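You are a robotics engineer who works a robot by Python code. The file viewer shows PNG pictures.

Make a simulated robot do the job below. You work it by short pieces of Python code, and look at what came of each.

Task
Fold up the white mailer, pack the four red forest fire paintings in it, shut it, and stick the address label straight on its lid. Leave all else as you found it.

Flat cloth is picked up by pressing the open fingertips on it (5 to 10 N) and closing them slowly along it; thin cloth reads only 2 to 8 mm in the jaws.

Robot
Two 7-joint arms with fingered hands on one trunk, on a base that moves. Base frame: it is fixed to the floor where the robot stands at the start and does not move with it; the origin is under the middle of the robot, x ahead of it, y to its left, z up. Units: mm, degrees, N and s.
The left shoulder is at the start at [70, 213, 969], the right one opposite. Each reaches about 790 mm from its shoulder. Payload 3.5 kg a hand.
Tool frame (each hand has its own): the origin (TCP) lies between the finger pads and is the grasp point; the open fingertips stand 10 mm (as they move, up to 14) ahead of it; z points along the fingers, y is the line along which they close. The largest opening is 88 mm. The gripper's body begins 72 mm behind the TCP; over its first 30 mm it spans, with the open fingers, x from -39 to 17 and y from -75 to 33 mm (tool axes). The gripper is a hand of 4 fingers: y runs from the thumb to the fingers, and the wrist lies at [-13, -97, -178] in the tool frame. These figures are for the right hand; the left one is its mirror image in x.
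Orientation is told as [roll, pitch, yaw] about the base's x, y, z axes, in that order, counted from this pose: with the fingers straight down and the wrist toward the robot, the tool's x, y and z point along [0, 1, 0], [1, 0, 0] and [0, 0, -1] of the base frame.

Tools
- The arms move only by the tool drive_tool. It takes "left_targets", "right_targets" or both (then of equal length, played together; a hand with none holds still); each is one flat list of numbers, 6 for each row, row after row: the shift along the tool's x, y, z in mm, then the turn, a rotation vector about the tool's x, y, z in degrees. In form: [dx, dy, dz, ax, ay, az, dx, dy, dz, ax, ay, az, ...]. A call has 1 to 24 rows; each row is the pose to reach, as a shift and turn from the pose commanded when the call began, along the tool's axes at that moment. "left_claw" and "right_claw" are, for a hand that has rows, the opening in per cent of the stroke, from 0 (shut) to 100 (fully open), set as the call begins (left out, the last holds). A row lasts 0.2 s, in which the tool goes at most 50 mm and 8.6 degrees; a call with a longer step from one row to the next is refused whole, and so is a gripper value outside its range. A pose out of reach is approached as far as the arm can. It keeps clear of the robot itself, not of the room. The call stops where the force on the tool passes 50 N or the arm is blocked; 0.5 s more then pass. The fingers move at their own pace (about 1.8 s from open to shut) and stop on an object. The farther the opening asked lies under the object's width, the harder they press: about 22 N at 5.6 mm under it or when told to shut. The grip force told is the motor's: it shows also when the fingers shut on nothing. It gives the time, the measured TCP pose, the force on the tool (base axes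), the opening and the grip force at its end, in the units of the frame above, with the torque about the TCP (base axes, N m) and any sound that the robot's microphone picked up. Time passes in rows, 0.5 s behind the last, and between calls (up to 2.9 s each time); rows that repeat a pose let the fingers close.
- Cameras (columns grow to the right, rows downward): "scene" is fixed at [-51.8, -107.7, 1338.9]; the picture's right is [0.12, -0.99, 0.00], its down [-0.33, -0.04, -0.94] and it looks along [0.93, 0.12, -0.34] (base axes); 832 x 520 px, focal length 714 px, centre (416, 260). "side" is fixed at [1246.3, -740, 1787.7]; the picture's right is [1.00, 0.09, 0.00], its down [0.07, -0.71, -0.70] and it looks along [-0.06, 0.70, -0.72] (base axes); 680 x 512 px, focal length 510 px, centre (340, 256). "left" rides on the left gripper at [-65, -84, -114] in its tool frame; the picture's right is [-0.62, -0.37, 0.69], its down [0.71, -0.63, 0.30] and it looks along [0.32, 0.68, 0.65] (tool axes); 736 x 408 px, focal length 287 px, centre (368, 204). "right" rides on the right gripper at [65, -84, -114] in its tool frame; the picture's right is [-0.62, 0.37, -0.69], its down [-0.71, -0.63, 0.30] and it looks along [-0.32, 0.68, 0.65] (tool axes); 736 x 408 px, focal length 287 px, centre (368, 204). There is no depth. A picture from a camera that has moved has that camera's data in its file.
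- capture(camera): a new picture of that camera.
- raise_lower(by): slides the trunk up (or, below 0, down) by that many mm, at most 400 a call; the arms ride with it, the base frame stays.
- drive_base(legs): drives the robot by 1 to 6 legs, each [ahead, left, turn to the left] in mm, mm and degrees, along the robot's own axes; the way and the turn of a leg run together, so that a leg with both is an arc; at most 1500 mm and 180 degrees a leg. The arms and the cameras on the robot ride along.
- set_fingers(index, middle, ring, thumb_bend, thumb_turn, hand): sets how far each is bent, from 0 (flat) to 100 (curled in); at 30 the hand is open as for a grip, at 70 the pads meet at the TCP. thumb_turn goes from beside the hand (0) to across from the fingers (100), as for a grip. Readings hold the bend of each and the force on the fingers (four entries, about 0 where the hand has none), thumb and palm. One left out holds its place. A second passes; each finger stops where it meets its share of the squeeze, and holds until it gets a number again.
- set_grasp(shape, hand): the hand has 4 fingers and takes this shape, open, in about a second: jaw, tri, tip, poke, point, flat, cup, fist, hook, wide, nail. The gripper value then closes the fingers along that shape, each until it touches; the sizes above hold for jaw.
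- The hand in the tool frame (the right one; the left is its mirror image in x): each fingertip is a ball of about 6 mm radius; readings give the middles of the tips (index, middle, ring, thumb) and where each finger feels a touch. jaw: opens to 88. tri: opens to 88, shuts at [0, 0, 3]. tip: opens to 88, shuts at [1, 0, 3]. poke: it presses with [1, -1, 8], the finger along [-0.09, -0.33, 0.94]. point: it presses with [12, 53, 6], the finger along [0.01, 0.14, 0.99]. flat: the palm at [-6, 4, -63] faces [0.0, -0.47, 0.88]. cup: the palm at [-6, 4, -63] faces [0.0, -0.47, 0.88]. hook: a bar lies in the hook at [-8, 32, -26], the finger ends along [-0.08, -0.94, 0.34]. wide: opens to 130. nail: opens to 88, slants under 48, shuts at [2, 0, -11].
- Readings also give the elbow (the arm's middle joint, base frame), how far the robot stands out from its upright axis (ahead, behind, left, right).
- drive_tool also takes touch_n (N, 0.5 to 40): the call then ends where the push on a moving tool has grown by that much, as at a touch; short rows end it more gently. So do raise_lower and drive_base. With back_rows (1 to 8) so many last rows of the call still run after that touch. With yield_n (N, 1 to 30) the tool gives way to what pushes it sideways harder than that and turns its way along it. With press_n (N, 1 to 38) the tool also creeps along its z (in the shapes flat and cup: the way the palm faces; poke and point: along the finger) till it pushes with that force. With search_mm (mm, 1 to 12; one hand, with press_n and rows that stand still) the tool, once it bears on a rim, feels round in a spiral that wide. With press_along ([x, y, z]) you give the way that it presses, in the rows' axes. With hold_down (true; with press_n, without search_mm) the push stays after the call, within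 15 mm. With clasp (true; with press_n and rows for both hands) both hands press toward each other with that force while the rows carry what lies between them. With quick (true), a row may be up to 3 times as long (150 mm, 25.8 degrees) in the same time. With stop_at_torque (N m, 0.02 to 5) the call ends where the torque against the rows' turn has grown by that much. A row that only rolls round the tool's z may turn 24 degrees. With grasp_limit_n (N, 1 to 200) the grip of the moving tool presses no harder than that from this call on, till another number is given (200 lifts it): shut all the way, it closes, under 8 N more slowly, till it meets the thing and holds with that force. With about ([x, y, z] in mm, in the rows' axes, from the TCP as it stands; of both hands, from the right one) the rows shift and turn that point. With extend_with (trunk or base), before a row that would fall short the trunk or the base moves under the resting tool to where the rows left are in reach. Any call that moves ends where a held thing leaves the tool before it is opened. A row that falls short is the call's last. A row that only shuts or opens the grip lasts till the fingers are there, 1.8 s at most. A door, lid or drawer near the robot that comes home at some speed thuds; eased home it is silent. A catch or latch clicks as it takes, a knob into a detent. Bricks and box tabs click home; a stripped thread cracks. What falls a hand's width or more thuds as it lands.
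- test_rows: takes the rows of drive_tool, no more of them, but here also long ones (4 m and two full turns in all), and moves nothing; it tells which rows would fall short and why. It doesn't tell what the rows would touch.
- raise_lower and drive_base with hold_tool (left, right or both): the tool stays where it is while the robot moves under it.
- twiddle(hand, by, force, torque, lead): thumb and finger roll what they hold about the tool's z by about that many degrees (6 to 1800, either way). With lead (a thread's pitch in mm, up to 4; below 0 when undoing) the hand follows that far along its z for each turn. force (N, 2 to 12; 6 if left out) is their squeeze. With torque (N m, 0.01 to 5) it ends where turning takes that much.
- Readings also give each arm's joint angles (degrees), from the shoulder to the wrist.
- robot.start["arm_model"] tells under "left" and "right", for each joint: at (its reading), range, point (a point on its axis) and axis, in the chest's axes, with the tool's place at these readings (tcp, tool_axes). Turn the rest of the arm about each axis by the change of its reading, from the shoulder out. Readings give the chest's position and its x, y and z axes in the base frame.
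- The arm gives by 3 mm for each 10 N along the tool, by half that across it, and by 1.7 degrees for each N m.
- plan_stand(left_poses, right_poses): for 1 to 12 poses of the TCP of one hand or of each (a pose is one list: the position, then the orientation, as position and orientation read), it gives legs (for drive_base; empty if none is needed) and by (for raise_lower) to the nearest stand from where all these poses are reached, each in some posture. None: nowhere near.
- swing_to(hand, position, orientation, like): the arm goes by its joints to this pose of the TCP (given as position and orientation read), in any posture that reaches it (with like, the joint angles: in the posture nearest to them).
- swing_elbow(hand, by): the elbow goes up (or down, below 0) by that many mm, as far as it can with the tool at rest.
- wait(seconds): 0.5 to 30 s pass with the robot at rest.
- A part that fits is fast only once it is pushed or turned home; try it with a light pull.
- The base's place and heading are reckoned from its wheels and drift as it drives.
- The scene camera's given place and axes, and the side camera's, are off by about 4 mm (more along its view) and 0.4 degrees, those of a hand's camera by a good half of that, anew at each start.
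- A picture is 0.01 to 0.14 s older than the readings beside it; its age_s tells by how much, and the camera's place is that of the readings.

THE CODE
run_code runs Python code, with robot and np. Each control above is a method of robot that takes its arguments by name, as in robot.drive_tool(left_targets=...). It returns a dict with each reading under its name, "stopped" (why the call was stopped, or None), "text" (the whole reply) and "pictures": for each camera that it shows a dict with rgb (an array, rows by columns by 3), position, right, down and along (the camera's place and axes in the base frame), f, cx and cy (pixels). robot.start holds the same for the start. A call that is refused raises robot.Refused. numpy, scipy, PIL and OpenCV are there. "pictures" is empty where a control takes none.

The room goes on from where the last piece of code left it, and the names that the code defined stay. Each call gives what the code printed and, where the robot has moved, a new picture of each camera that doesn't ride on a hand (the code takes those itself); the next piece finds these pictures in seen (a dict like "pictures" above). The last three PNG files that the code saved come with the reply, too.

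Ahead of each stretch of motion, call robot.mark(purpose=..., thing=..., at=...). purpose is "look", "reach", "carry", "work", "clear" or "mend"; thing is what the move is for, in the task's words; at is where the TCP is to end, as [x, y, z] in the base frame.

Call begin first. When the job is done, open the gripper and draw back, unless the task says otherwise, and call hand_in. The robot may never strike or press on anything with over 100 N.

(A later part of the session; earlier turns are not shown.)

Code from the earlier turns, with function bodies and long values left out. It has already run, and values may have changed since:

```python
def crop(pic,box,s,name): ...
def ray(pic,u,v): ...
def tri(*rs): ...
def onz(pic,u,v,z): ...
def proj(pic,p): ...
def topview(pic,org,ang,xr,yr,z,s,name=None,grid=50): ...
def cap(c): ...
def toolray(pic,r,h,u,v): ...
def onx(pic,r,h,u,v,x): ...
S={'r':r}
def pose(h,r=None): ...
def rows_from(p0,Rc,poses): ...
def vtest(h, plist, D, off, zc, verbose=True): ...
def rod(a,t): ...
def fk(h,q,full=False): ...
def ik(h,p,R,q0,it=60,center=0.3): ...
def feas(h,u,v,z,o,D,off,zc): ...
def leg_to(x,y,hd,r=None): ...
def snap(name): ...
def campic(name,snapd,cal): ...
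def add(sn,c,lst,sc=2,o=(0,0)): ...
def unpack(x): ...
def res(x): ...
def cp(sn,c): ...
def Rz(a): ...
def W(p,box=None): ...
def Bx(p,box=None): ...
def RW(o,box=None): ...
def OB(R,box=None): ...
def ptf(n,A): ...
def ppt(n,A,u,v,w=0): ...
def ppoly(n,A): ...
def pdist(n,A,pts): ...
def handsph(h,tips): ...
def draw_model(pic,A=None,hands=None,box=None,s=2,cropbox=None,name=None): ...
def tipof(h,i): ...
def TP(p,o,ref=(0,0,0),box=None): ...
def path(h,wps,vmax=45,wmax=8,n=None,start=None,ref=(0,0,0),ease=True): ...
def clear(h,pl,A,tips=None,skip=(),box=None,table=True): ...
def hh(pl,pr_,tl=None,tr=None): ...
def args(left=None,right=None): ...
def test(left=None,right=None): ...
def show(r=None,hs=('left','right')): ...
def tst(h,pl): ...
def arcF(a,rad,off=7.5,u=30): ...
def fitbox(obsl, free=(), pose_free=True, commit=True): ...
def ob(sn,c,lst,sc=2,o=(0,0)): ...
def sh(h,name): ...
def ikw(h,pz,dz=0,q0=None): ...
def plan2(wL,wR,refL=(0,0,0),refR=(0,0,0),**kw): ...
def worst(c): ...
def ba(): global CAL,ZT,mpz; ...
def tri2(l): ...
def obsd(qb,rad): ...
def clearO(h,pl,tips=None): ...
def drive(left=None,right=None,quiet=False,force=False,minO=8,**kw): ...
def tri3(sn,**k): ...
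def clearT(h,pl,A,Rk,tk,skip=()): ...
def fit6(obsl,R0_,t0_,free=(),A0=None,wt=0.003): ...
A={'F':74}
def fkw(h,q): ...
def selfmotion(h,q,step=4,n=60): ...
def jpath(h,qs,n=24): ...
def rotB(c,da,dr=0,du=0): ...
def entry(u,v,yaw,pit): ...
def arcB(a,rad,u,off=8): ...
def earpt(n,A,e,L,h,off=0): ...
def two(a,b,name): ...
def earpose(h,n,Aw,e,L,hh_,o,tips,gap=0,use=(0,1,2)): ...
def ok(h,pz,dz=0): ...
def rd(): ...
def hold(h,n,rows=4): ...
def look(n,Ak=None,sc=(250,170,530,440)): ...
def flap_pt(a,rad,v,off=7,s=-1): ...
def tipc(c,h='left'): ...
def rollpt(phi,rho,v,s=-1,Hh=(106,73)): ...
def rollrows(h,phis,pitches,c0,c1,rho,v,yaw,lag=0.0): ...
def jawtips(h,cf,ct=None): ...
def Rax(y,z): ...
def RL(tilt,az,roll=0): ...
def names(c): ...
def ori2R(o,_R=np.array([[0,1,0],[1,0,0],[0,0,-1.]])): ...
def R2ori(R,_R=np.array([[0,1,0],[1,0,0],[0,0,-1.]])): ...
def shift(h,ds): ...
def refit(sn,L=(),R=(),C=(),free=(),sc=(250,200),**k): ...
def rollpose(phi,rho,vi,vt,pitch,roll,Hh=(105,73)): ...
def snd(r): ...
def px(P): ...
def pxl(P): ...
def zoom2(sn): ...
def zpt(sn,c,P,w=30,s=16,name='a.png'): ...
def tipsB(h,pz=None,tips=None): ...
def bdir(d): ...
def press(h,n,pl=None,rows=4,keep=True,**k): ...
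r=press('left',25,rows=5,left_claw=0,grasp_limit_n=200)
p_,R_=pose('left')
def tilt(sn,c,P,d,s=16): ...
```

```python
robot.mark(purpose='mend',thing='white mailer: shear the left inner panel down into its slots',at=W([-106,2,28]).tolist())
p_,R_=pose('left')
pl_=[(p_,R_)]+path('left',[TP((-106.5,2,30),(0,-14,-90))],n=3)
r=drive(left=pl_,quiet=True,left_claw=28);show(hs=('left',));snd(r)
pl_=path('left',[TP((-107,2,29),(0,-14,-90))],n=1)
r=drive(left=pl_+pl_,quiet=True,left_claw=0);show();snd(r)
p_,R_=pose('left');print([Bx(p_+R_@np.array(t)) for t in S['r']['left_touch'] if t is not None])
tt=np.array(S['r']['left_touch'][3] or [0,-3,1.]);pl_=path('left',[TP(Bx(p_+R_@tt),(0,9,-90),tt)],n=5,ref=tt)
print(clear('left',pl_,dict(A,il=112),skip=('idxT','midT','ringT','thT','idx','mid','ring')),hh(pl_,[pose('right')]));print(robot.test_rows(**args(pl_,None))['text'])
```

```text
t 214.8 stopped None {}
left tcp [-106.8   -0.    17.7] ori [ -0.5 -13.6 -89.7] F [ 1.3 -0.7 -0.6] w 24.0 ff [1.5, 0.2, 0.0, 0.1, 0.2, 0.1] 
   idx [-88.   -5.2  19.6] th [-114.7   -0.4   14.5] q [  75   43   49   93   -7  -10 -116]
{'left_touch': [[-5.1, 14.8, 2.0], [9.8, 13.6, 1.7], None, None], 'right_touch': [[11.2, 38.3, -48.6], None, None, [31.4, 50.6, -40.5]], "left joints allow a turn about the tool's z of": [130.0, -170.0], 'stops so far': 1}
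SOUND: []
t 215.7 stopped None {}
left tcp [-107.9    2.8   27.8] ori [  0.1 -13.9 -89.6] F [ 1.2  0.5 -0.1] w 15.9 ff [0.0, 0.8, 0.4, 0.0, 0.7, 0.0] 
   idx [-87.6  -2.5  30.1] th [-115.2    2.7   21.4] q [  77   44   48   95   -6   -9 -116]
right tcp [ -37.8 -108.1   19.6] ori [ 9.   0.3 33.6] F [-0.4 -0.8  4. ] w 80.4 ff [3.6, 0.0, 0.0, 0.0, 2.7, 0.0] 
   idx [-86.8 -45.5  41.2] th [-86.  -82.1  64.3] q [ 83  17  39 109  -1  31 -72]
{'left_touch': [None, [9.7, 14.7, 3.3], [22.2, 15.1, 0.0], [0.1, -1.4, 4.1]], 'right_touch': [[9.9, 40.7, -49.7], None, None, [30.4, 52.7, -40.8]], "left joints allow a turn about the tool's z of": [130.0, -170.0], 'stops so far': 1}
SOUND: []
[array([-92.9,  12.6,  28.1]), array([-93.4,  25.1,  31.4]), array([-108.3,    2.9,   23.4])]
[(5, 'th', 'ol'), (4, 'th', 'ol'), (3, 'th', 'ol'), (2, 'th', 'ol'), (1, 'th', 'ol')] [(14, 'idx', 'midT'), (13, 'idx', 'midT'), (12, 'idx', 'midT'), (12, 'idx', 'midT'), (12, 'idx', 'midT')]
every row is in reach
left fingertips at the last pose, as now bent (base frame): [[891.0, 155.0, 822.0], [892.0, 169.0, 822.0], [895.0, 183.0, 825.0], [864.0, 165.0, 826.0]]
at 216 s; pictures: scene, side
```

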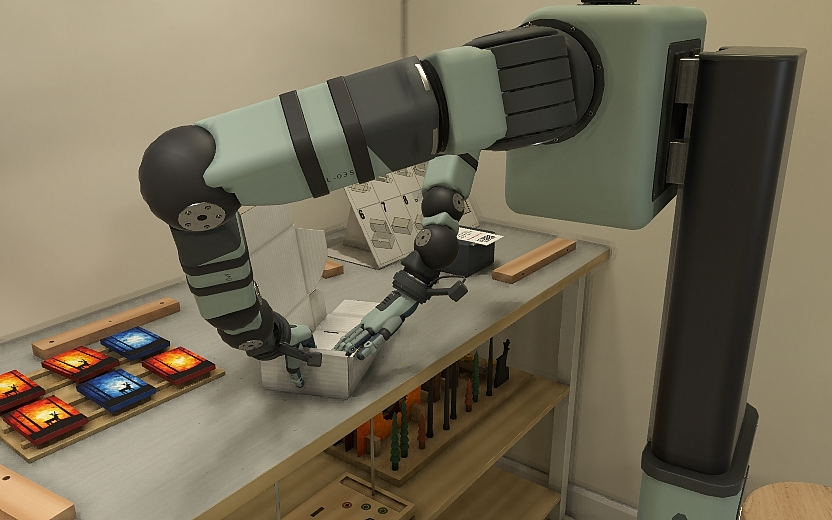

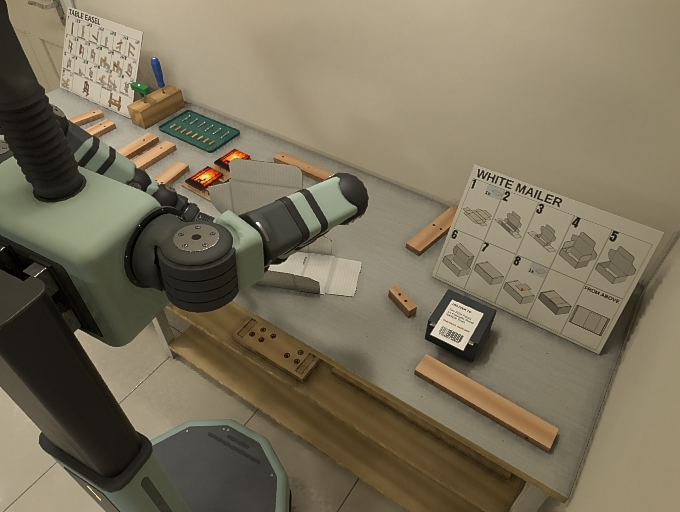

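```python
pl_=path('left',[TP(Bx(p_+R_@tt),(0,8,-90),tt)],n=5,ref=tt)
r=press('left',12,[pose('left')]+pl_+[pl_[-1]]);show();snd(r);print(tipsB('left'),r['left_gripper_force'])
p_,R_=pose('left');print([Bx(p_+R_@np.array(t)) for t in S['r']['left_touch'] if t is not None])
look('e12',sc=(250,200,530,470));two(zpt('e12','left',(-105,-64,71),name=None)[0],zpt('e12','right',(-105,-64,71),name=None)[0],'c.png')
```

```text
t 217.4 stopped None {}
left tcp [-103.9    4.7   24.2] ori [ -0.2   7.4 -90.2] F [-4.7 -0.1 16.7] w 14.1 ff [9.2, 4.6, 1.3, 0.0, 20.1, 0.0] 
   idx [-91.7  -0.6  22. ] th [-106.6    4.6   23.1] q [  87   31   46   96   16    1 -102]
right tcp [ -38.3 -108.1   20. ] ori [ 9.   0.3 33.5] F [0.4 0.8 2.8] w 80.4 ff [4.4, 0.0, 0.1, 0.0, 2.1, 0.0] 
   idx [-88.6 -45.7  41.3] th [-85.3 -82.3  63.7] q [ 83  17  39 109  -1  30 -72]
{'left_still pressing with': 12, 'left_touch': [[-4.9, 9.0, 1.0], [8.9, 10.3, 2.1], [23.1, 10.3, -0.8], [-0.2, -0.6, 0.1]], 'right_touch': [[11.0, 41.9, -49.1], None, None, [29.2, 52.4, -41.0]], "left joints allow a turn about the tool's z of": [130.0, -80.0], 'stops so far': 1}
SOUND: []
[[ -91.7   -0.6   22. ]
 [ -89.6   13.4   21.5]
 [ -88.4   27.9   23. ]
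 [-106.6    4.6   23.1]] 21.8
[array([-95.1,  -0.3,  22. ]), array([-93.9,  13.5,  20.7]), array([-93.5,  27.7,  23.5]), array([-104.5,    4.5,   24.1])]
at 217 s; pictures: scene, side, a.png, b.png, c.png
```

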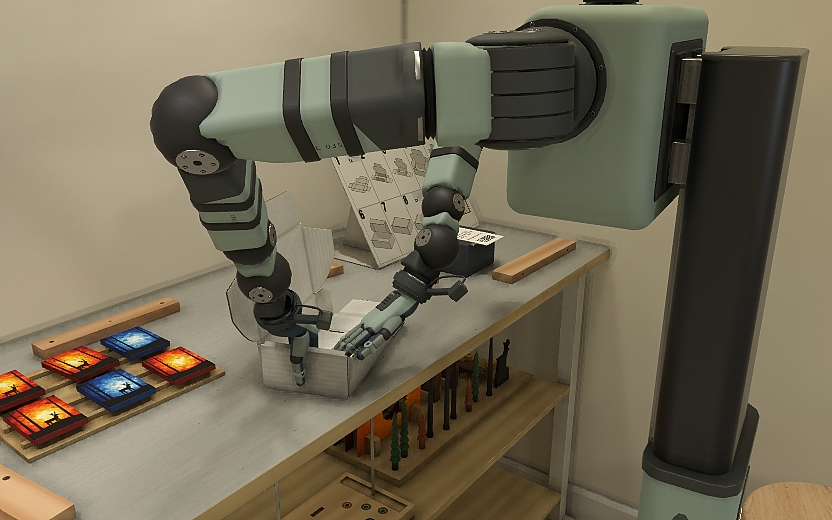

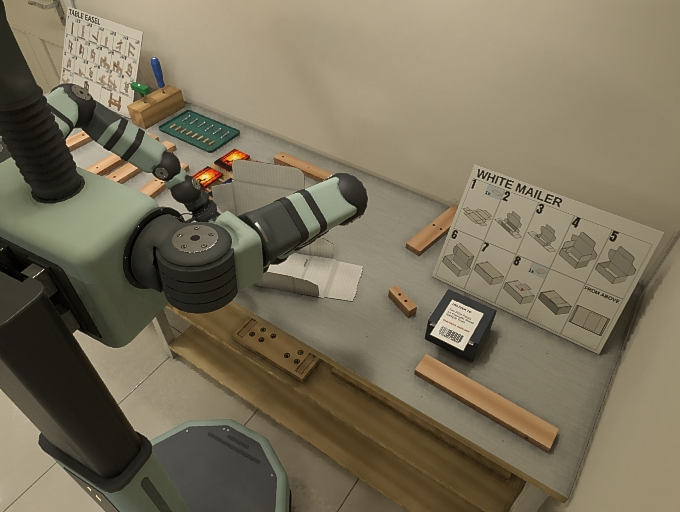

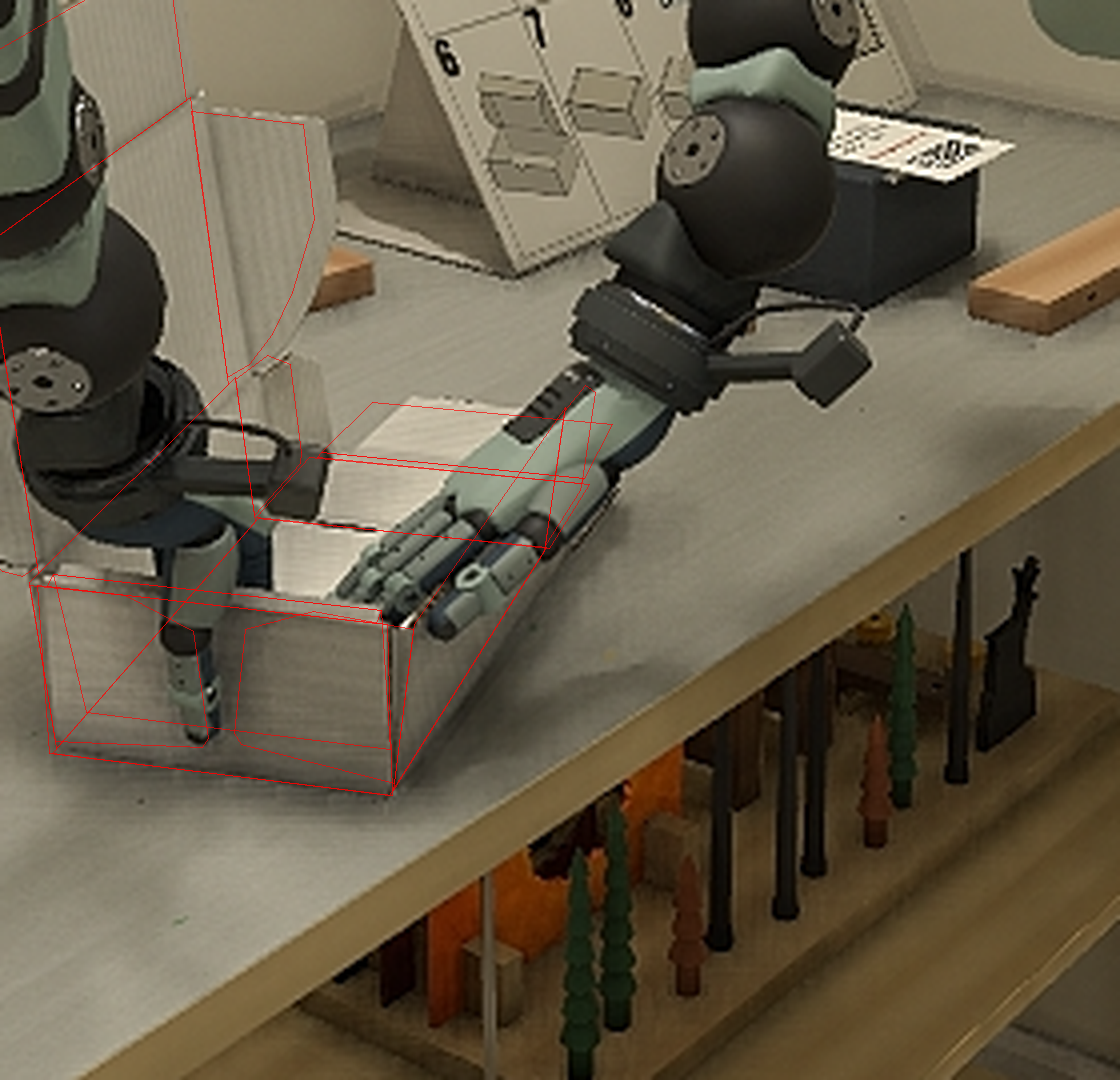

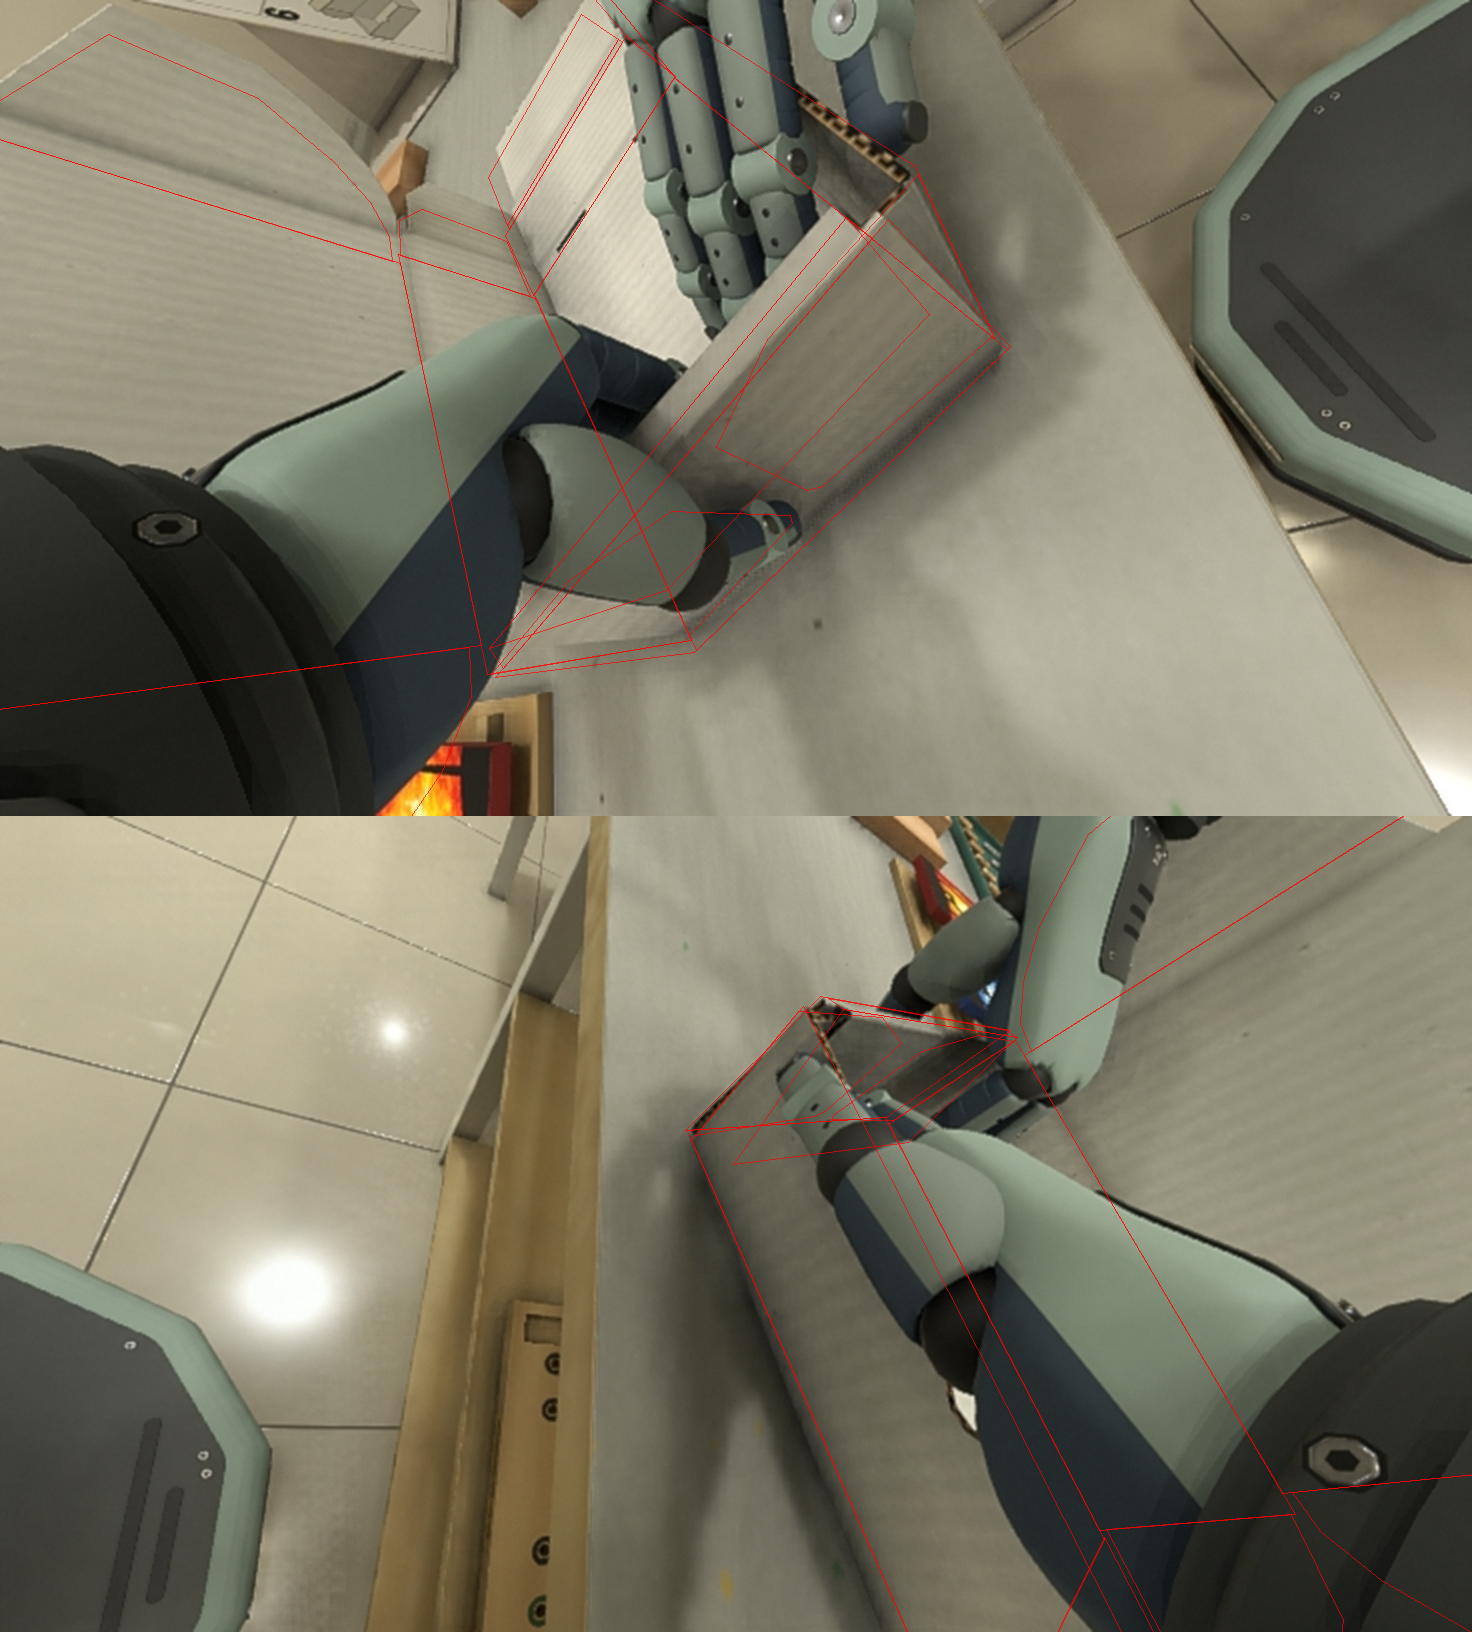

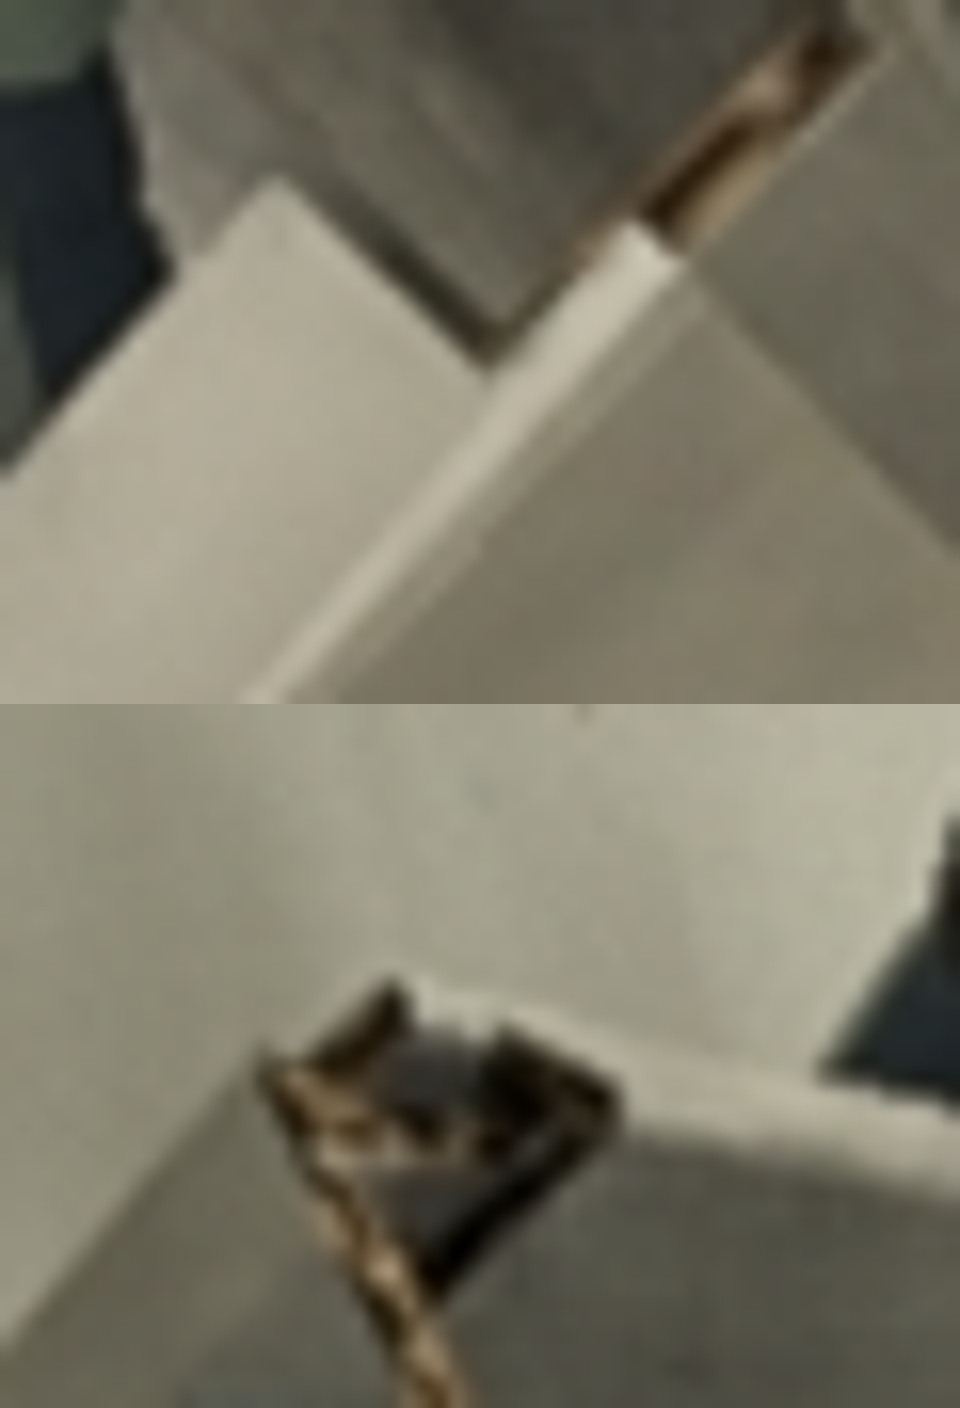

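```python
_,bl=zpt('e12','left',(-105,-64,71),name=None);_,br=zpt('e12','right',(-105,-64,71),name=None)
cl_=lambda x,y:(2*(bl[0]+x/16),2*(bl[1]+y/16));cr_=lambda x,y:(2*(br[0]+x/16),816+2*(br[1]+(y-704)/16))
refit('e12',L=[('ol',-179,-68,*cl_(660,245)),('ol',-109,-68,1000,347),('ol',-109,68,690,637),('ir',250.5,61,496,148),('tl',-185,-64,*cl_(275,178))],R=[('ol',-179,-68,*cr_(400,985)),('ol',-109,-68,691,1133),('tl',-185,-64,*cr_(620,1095)),('F',-105,-137,*cr_(262,1055))],C=[('ol',-109,-68,393,795),('ol',-109,68,58,745),('ir',250.5,61,412,397)],free=('ol','F','tl'))
print(ppt('tl',A,-185,0,-1),ppt('tl',A,-185,0,1),ppt('ol',A,-179,0,0))
p_,R_=pose('left');print([Bx(p_+R_@np.array(t)) for t in S['r']['left_touch'] if t is not None]);print(tipsB('right'))
fr=sh('right','flat')
A['il']=178-A['tl']
for o in [(0,-15,63),(-5,-15,63),(0,-20,63)]:
    pz=TP((-103,-36,82),o,fr[1]);print(o,tipsB('right',pz,fr).tolist(),ok('right',pz),clear('right',[pz],A,fr,skip=('idxT','midT','idx','mid')),hh([pose('left')],[pz],tr=fr))
```

```text
box in BOX0 [-131.4   28.2    0. ] 16.45 {'ol': np.float64(91.7), 'F': np.float64(81.6), 'tl': np.float64(44.0)} res [-2.6 -0.2  2.1 -0.8 -3.2 -2.6  0.8  1.9  1.8  2.7  1.1  3.6 -1.3  0.4 -0.7 -0.6  0.  -0.8 -0.3 -0.3 -0.2 -0.5 -0.5  0.4]
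[-103.3    0.    75.9] [-101.9    0.    74.4] [-106.9    0.    71. ]
[array([-98.8,  -0.5,  22. ]), array([-98.3,  13.3,  20.7]), array([-98.6,  27.5,  23.5]), array([-108.4,    3.8,   24.1])]
[[-90.1 -45.6  41.3]
 [-80.4 -26.7  33.1]
 [-60.4 -20.5  35. ]
 [-84.9 -82.   63.7]]
(0, -15, 63) [[-103.33136714390943, -56.594195403287564, 85.26792158828005], [-103.0, -35.99999999999998, 82.0], [-87.7436832429551, -22.22481789068297, 84.2779720946188], [-81.43814886981836, -96.1442010974227, 94.48605823279149]] ([87, 17, 27, 103, -26, 10, -101], 0, 40) [(10, 'ringT', 'tl')] [(12, 'palm', 'ringT')]
(-5, -15, 63) [[-103.89368724363158, -56.76666385615652, 83.69026488929148], [-103.0, -36.00000000000001, 82.0], [-87.55677919689259, -22.80309985517077, 85.87927284344357], [-83.21754934273707, -97.40788462401136, 90.7101292755658]] ([87, 16, 25, 105, -29, 17, -105], 0, 39) [(11, 'ringT', 'tl')] [(13, 'palm', 'ringT')]
(0, -20, 63) [[-103.10829143886298, -56.70785815217262, 84.46635028204969], [-103.0, -35.99999999999999, 82.0], [-87.59166980762456, -22.302272604648948, 83.62960881360539], [-80.62624430308854, -96.55788713673235, 90.38435218426002]] ([83, 17, 25, 100, -34, 8, -103], 0, 40) [(10, 'ringT', 'tl')] [(12, 'palm', 'ringT')]
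at 217 s; pictures: a.png, b.png
```

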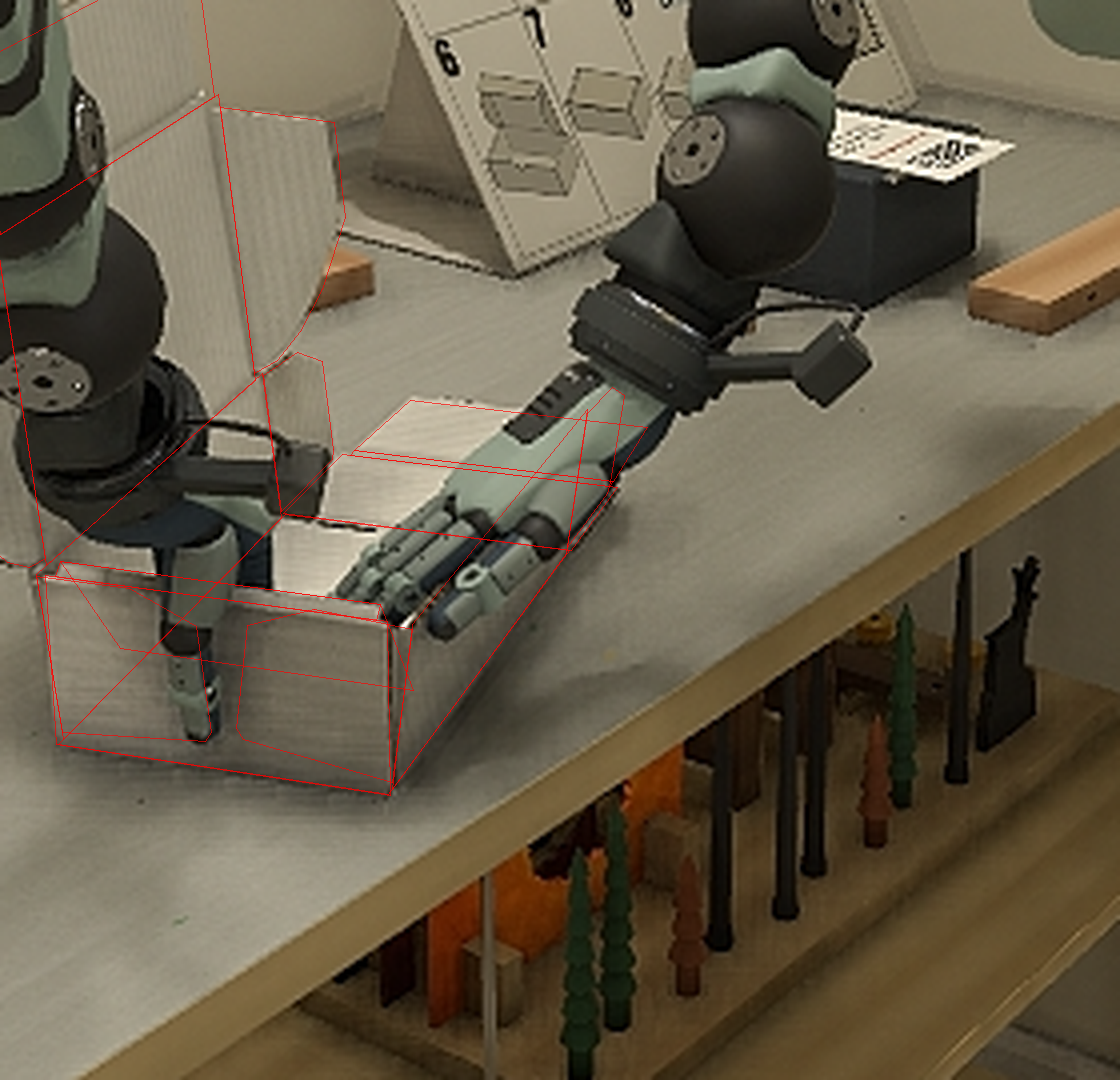

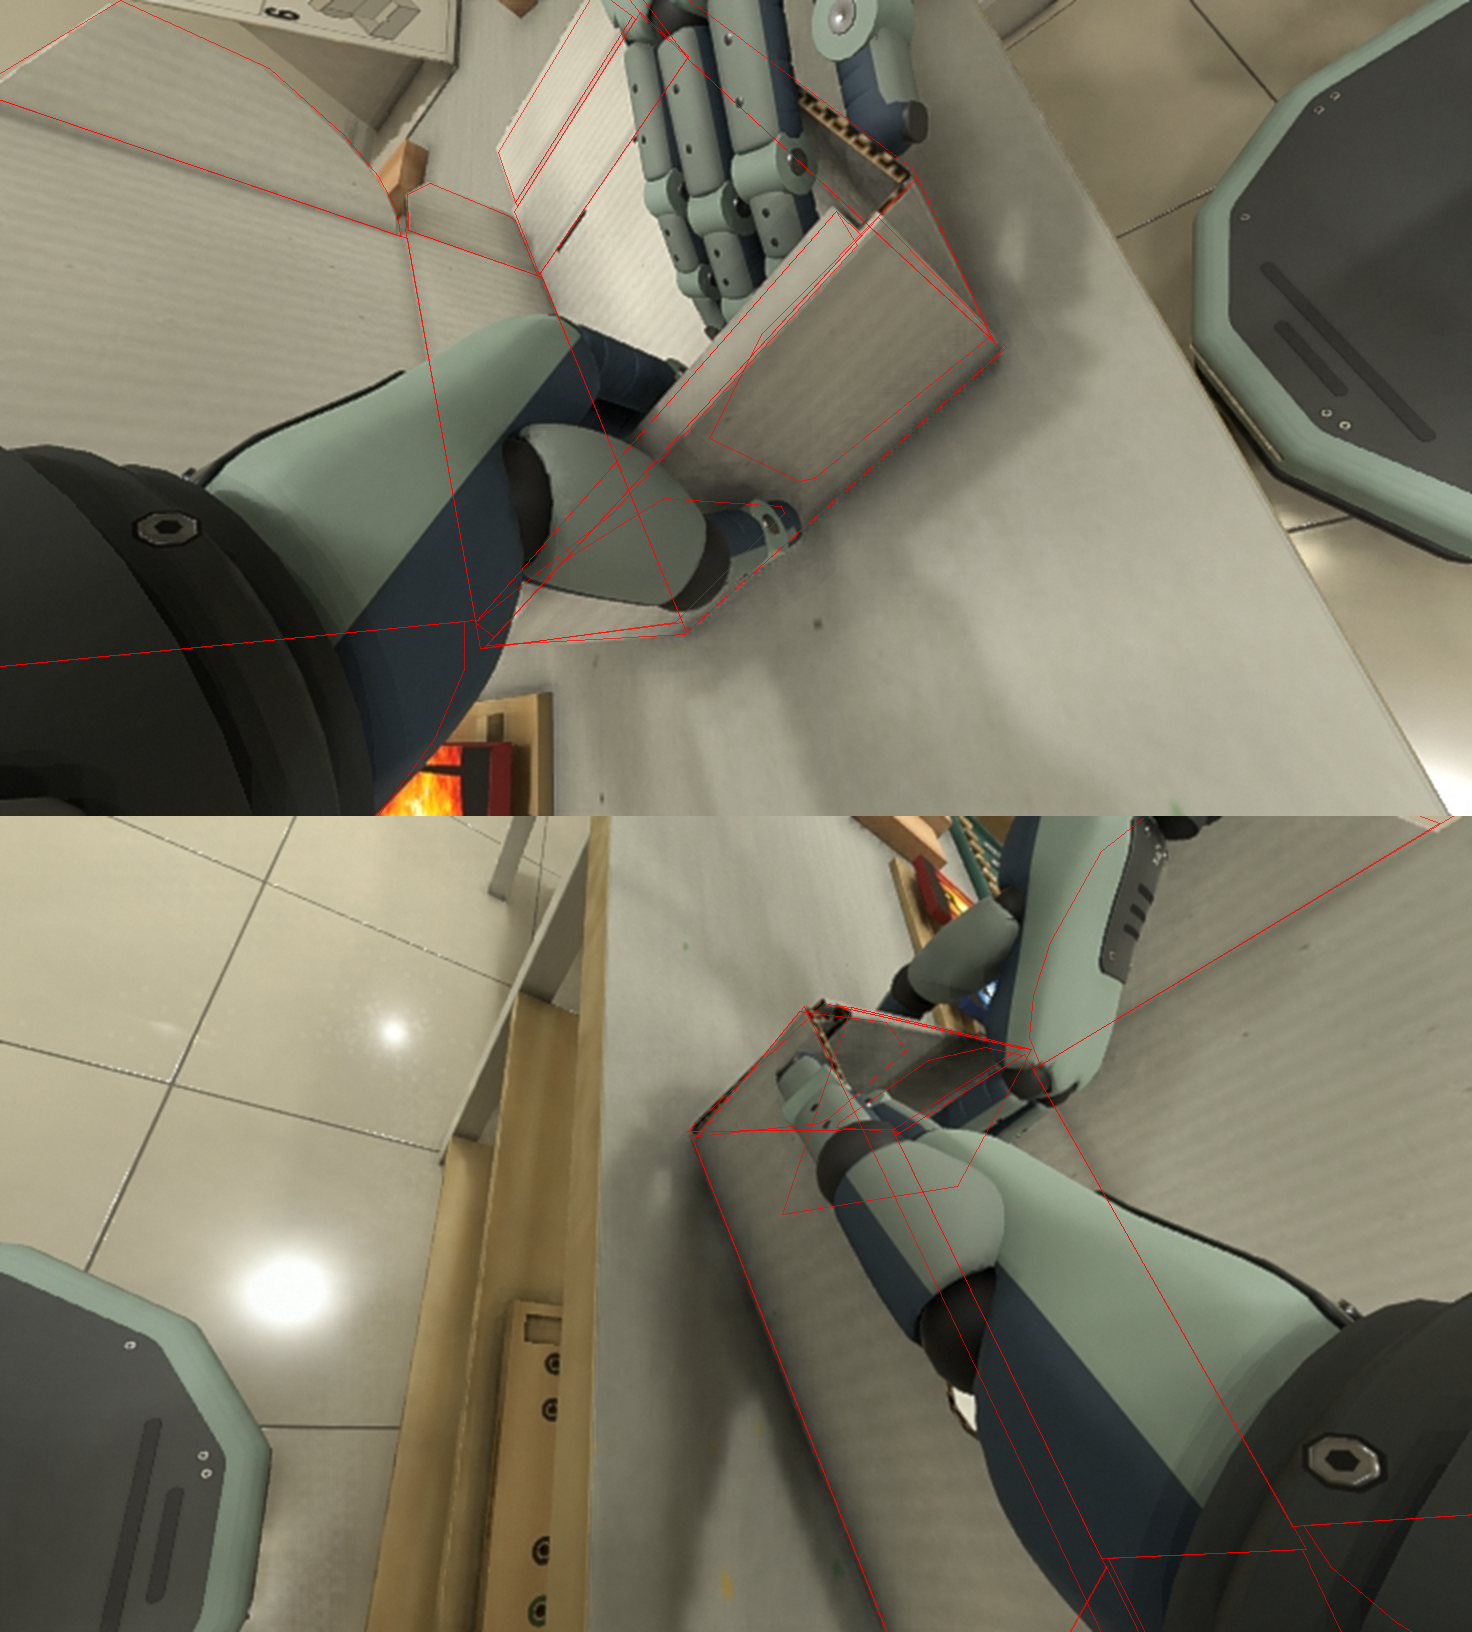

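```python
p0_,R0_=pose('right');o0=OB(R0_);b0=Bx(p0_)
wps=[TP(b0+[6,0,18],o0),TP((-80,-33,82),(2,-8,46),fr[1]),TP((-94,-36,94),(-5,-15,59),fr[1]),TP((-103,-36,88),(-8,-17,63),fr[1])]
pl_=path('right',wps,ref=fr[1],vmax=22)
print(clear('right',pl_,A,fr),hh([pose('left')],pl_,tr=fr))
assert min(hh([pose('left')],pl_,tr=fr))[0]>5
robot.mark(purpose='mend',thing='white mailer: press the top strip of the left side wall level',at=pl_[-1][0].tolist())
r=drive(right=pl_,quiet=True);show();snd(r);print(tipsB('right'))
look('e13',sc=(250,200,530,470))
```

```text
[(1, 'thT', 'F'), (12, 'idx', 'F'), (12, 'idxT', 'il'), (14, 'idxT', 'il'), (15, 'midT', 'tl'), (13, 'midT', 'il'), (6, 'midT', 'il')] [(15, 'idx', 'midT'), (16, 'idx', 'ringT'), (15, 'idx', 'ringT'), (15, 'idx', 'ringT'), (14, 'palm', 'ringT'), (14, 'palm', 'ringT'), (12, 'palm', 'ringT')]
t 219.9 stopped None {}
left tcp [-107.6    4.    24.3] ori [ -0.2   7.5 -87.4] F [-5.2 -0.9 15.1] w 14.2 ff [8.8, 4.4, 1.2, 0.0, 19.7, 0.0] 
   idx [-95.3  -0.6  22.1] th [-110.4    3.8   23.2] q [  87   31   46   96   16    1 -102]
right tcp [-32.1 -79.5  44.2] ori [ -8.  -16.6  62.9] F [ 0.2 -0.8  0.5] w 0.1 ff [0.0, 0.1, 0.0, 0.0, 0.1, 0.1] 
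   idx [-103.8  -57.4   86.3] th [-83.1 -97.8  90.5] q [  82   22   31  107  -27   19 -114]
{'left_still pressing with': 12, 'left_touch': [[-4.6, 9.0, 0.9], [8.1, 9.9, 2.0], [23.6, 9.8, -0.6], [0.3, -0.3, 1.5]], "right joints allow a turn about the tool's z of": [150.0, -110.0], 'stops so far': 1}
SOUND: []
[[-103.8  -57.4   86.3]
 [-100.9  -36.5   85.3]
 [ -84.7  -24.2   90.6]
 [ -83.1  -97.8   90.5]]
at 220 s; pictures: scene, side, a.png, b.png
```

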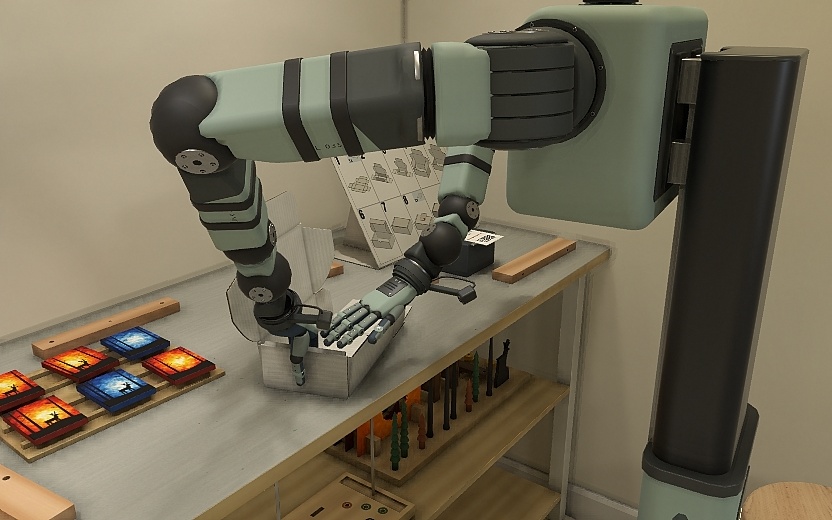

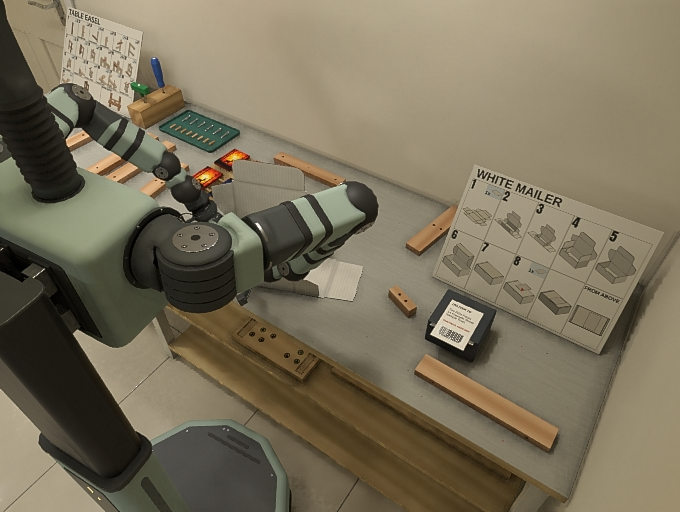

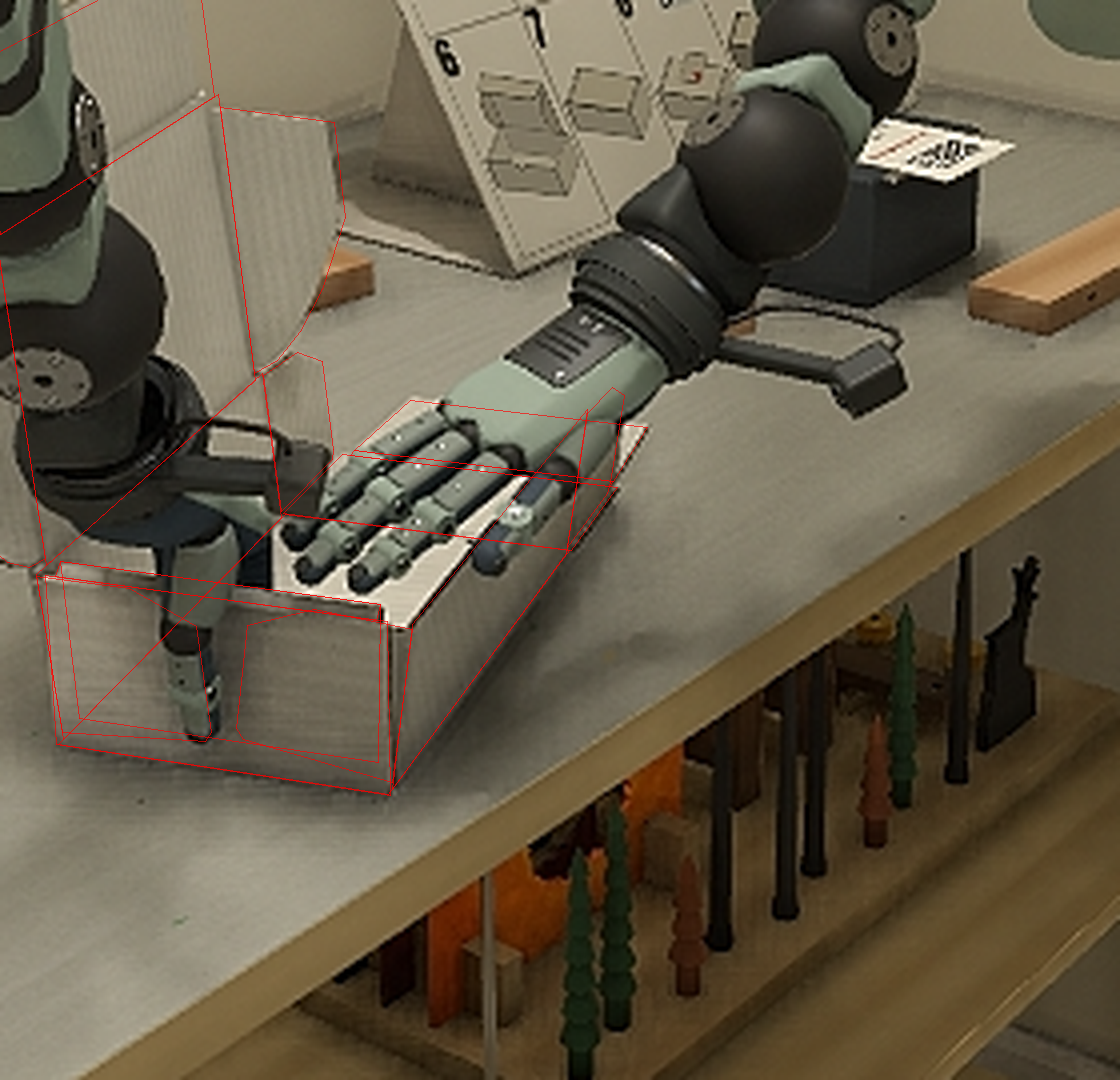

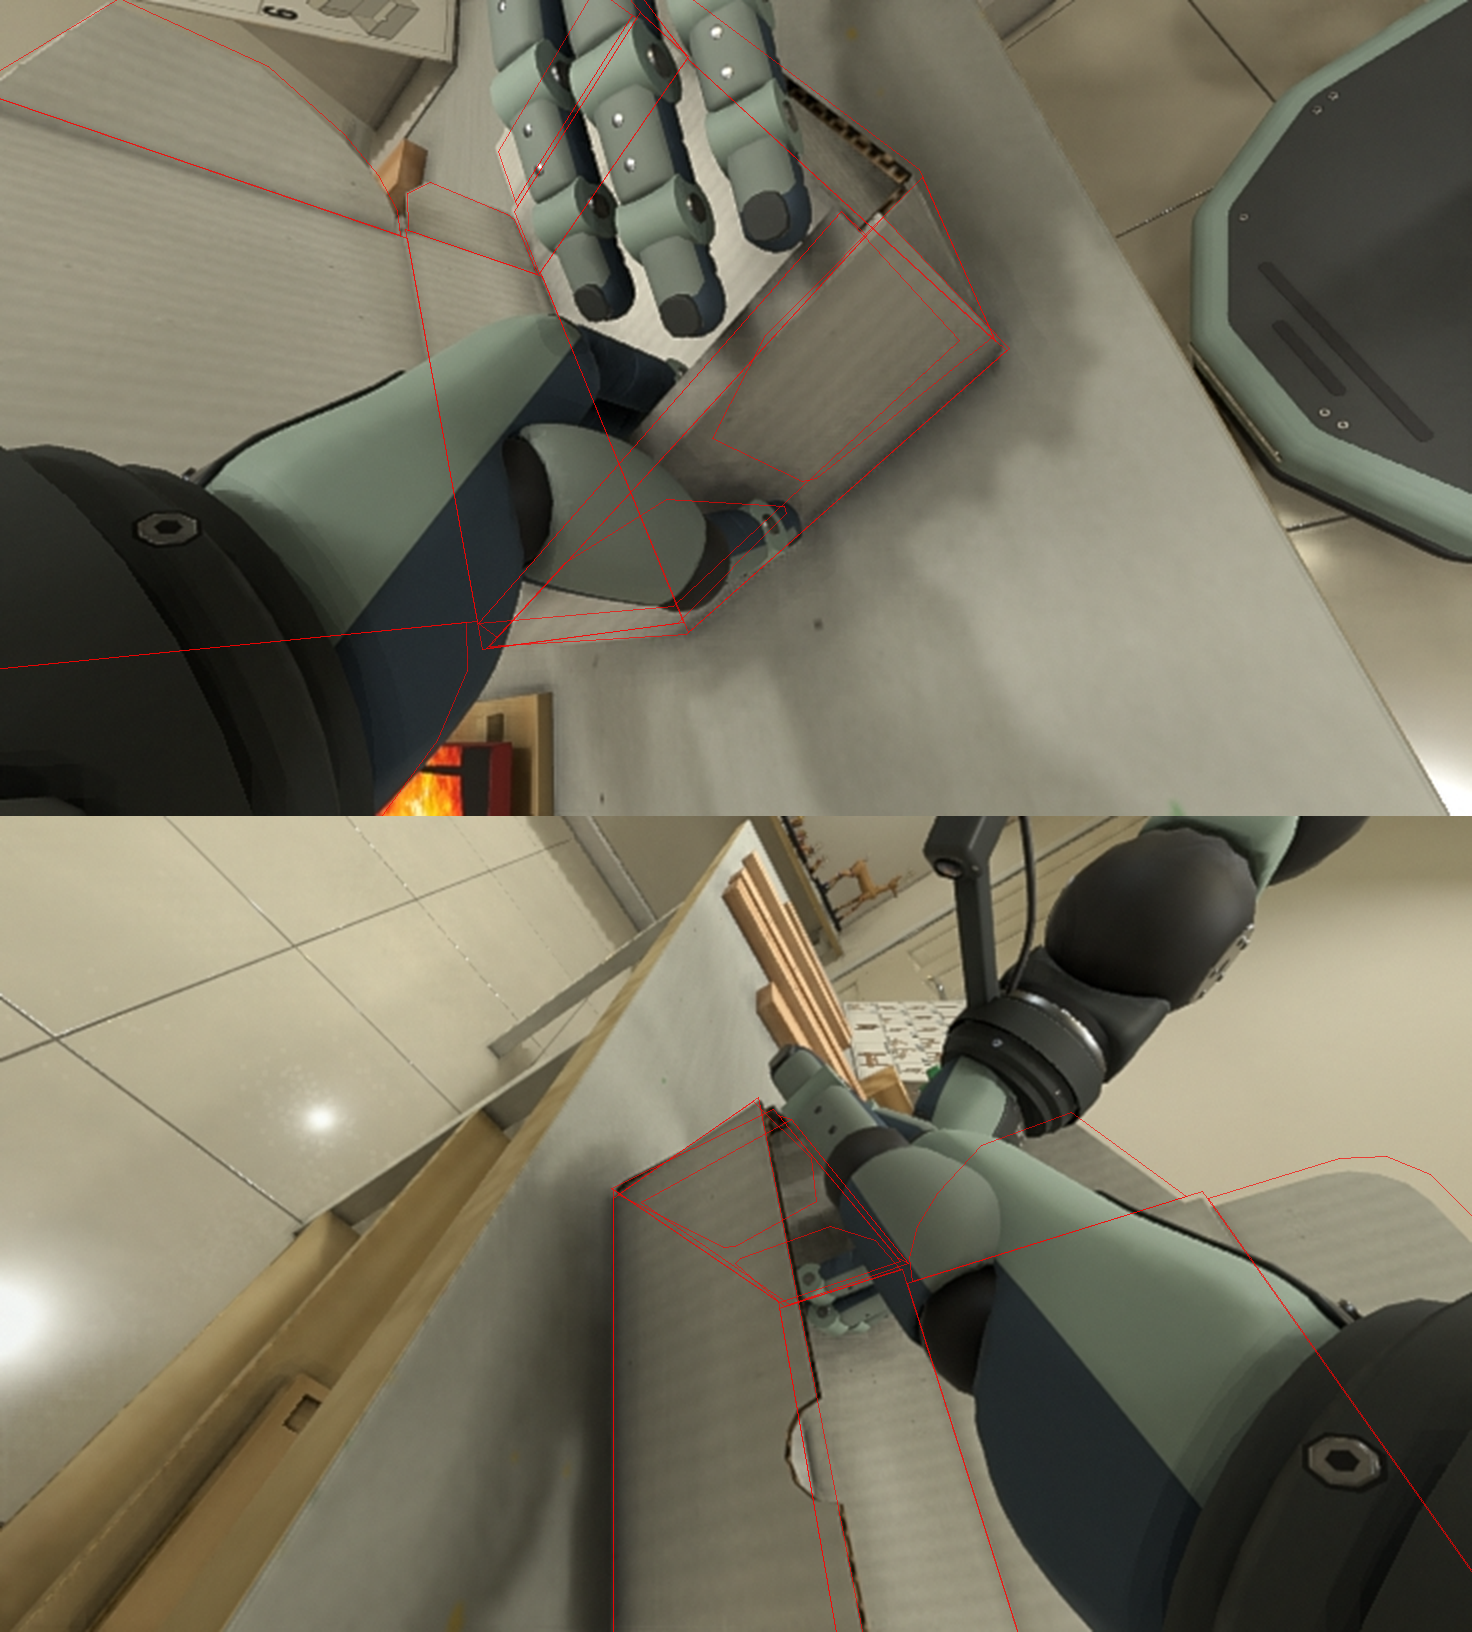

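```python
print(proj(cp('e13','left'),W(tipsB('right')))*2)
robot.mark(purpose='work',thing='white mailer: press the left side wall tabs home',at=W([-33,-79,36]).tolist())
r=press('right',32,shift('right',[(-1.5,0,-2)]*7));show();snd(r);print(tipsB('right'),tipsB('left'))
look('e14',sc=(250,200,530,470));two(zpt('e14','left',(-105,-64,71),name=None)[0],zpt('e14','right',(-105,-64,71),name=None)[0],'c.png')
```

```text
[[781.2 215.4]
 [697.  304.6]
 [606.4 292.5]
 [880.1 -81.7]]
t 221.8 stopped None {}
left tcp [-107.8    3.7   24. ] ori [  0.    7.5 -87.2] F [-4.8  2.3 14.4] w 14.4 ff [8.8, 4.6, 1.3, 0.0, 19.7, 0.1] 
   idx [-95.4  -0.9  21.8] th [-110.5    3.5   22.9] q [  87   31   46   95   16    0 -102]
right tcp [-37.7 -77.9  21. ] ori [ -8.  -20.9  62.9] F [ 3.3 -1.9 23.8] w 0.1 ff [14.4, 8.1, 0.0, 0.1, 0.0, 0.1] 
   idx [-105.7  -56.8   76.3] th [-85.4 -97.8  69.9] q [  76   21   31  100  -34   14 -116]
{'left_mean force': [-4.86, 2.02, 13.92], 'left_still pressing with': 12, 'left_touch': [[-5.2, 7.8, 1.1], [9.5, 10.3, 2.0], [23.8, 10.9, -0.3], [0.7, 0.3, 0.6]], 'right_mean force': [1.83, -2.09, 14.97], 'right_still pressing with': 32, 'right_touch': [[9.5, 79.6, -28.2], [-9.0, 89.8, -20.7], None, None], "right joints allow a turn about the tool's z of": [190.0, -120.0], 'stops so far': 1}
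SOUND: []
[[-105.7  -56.8   76.3]
 [-105.8  -36.5   75.7]
 [ -87.   -24.2   72.7]
 [ -85.4  -97.8   69.9]] [[ -95.4   -0.9   21.8]
 [ -94.    13.2   21.3]
 [ -93.5   27.7   22.8]
 [-110.5    3.5   22.9]]
at 222 s; pictures: scene, side, a.png, b.png, c.png
```

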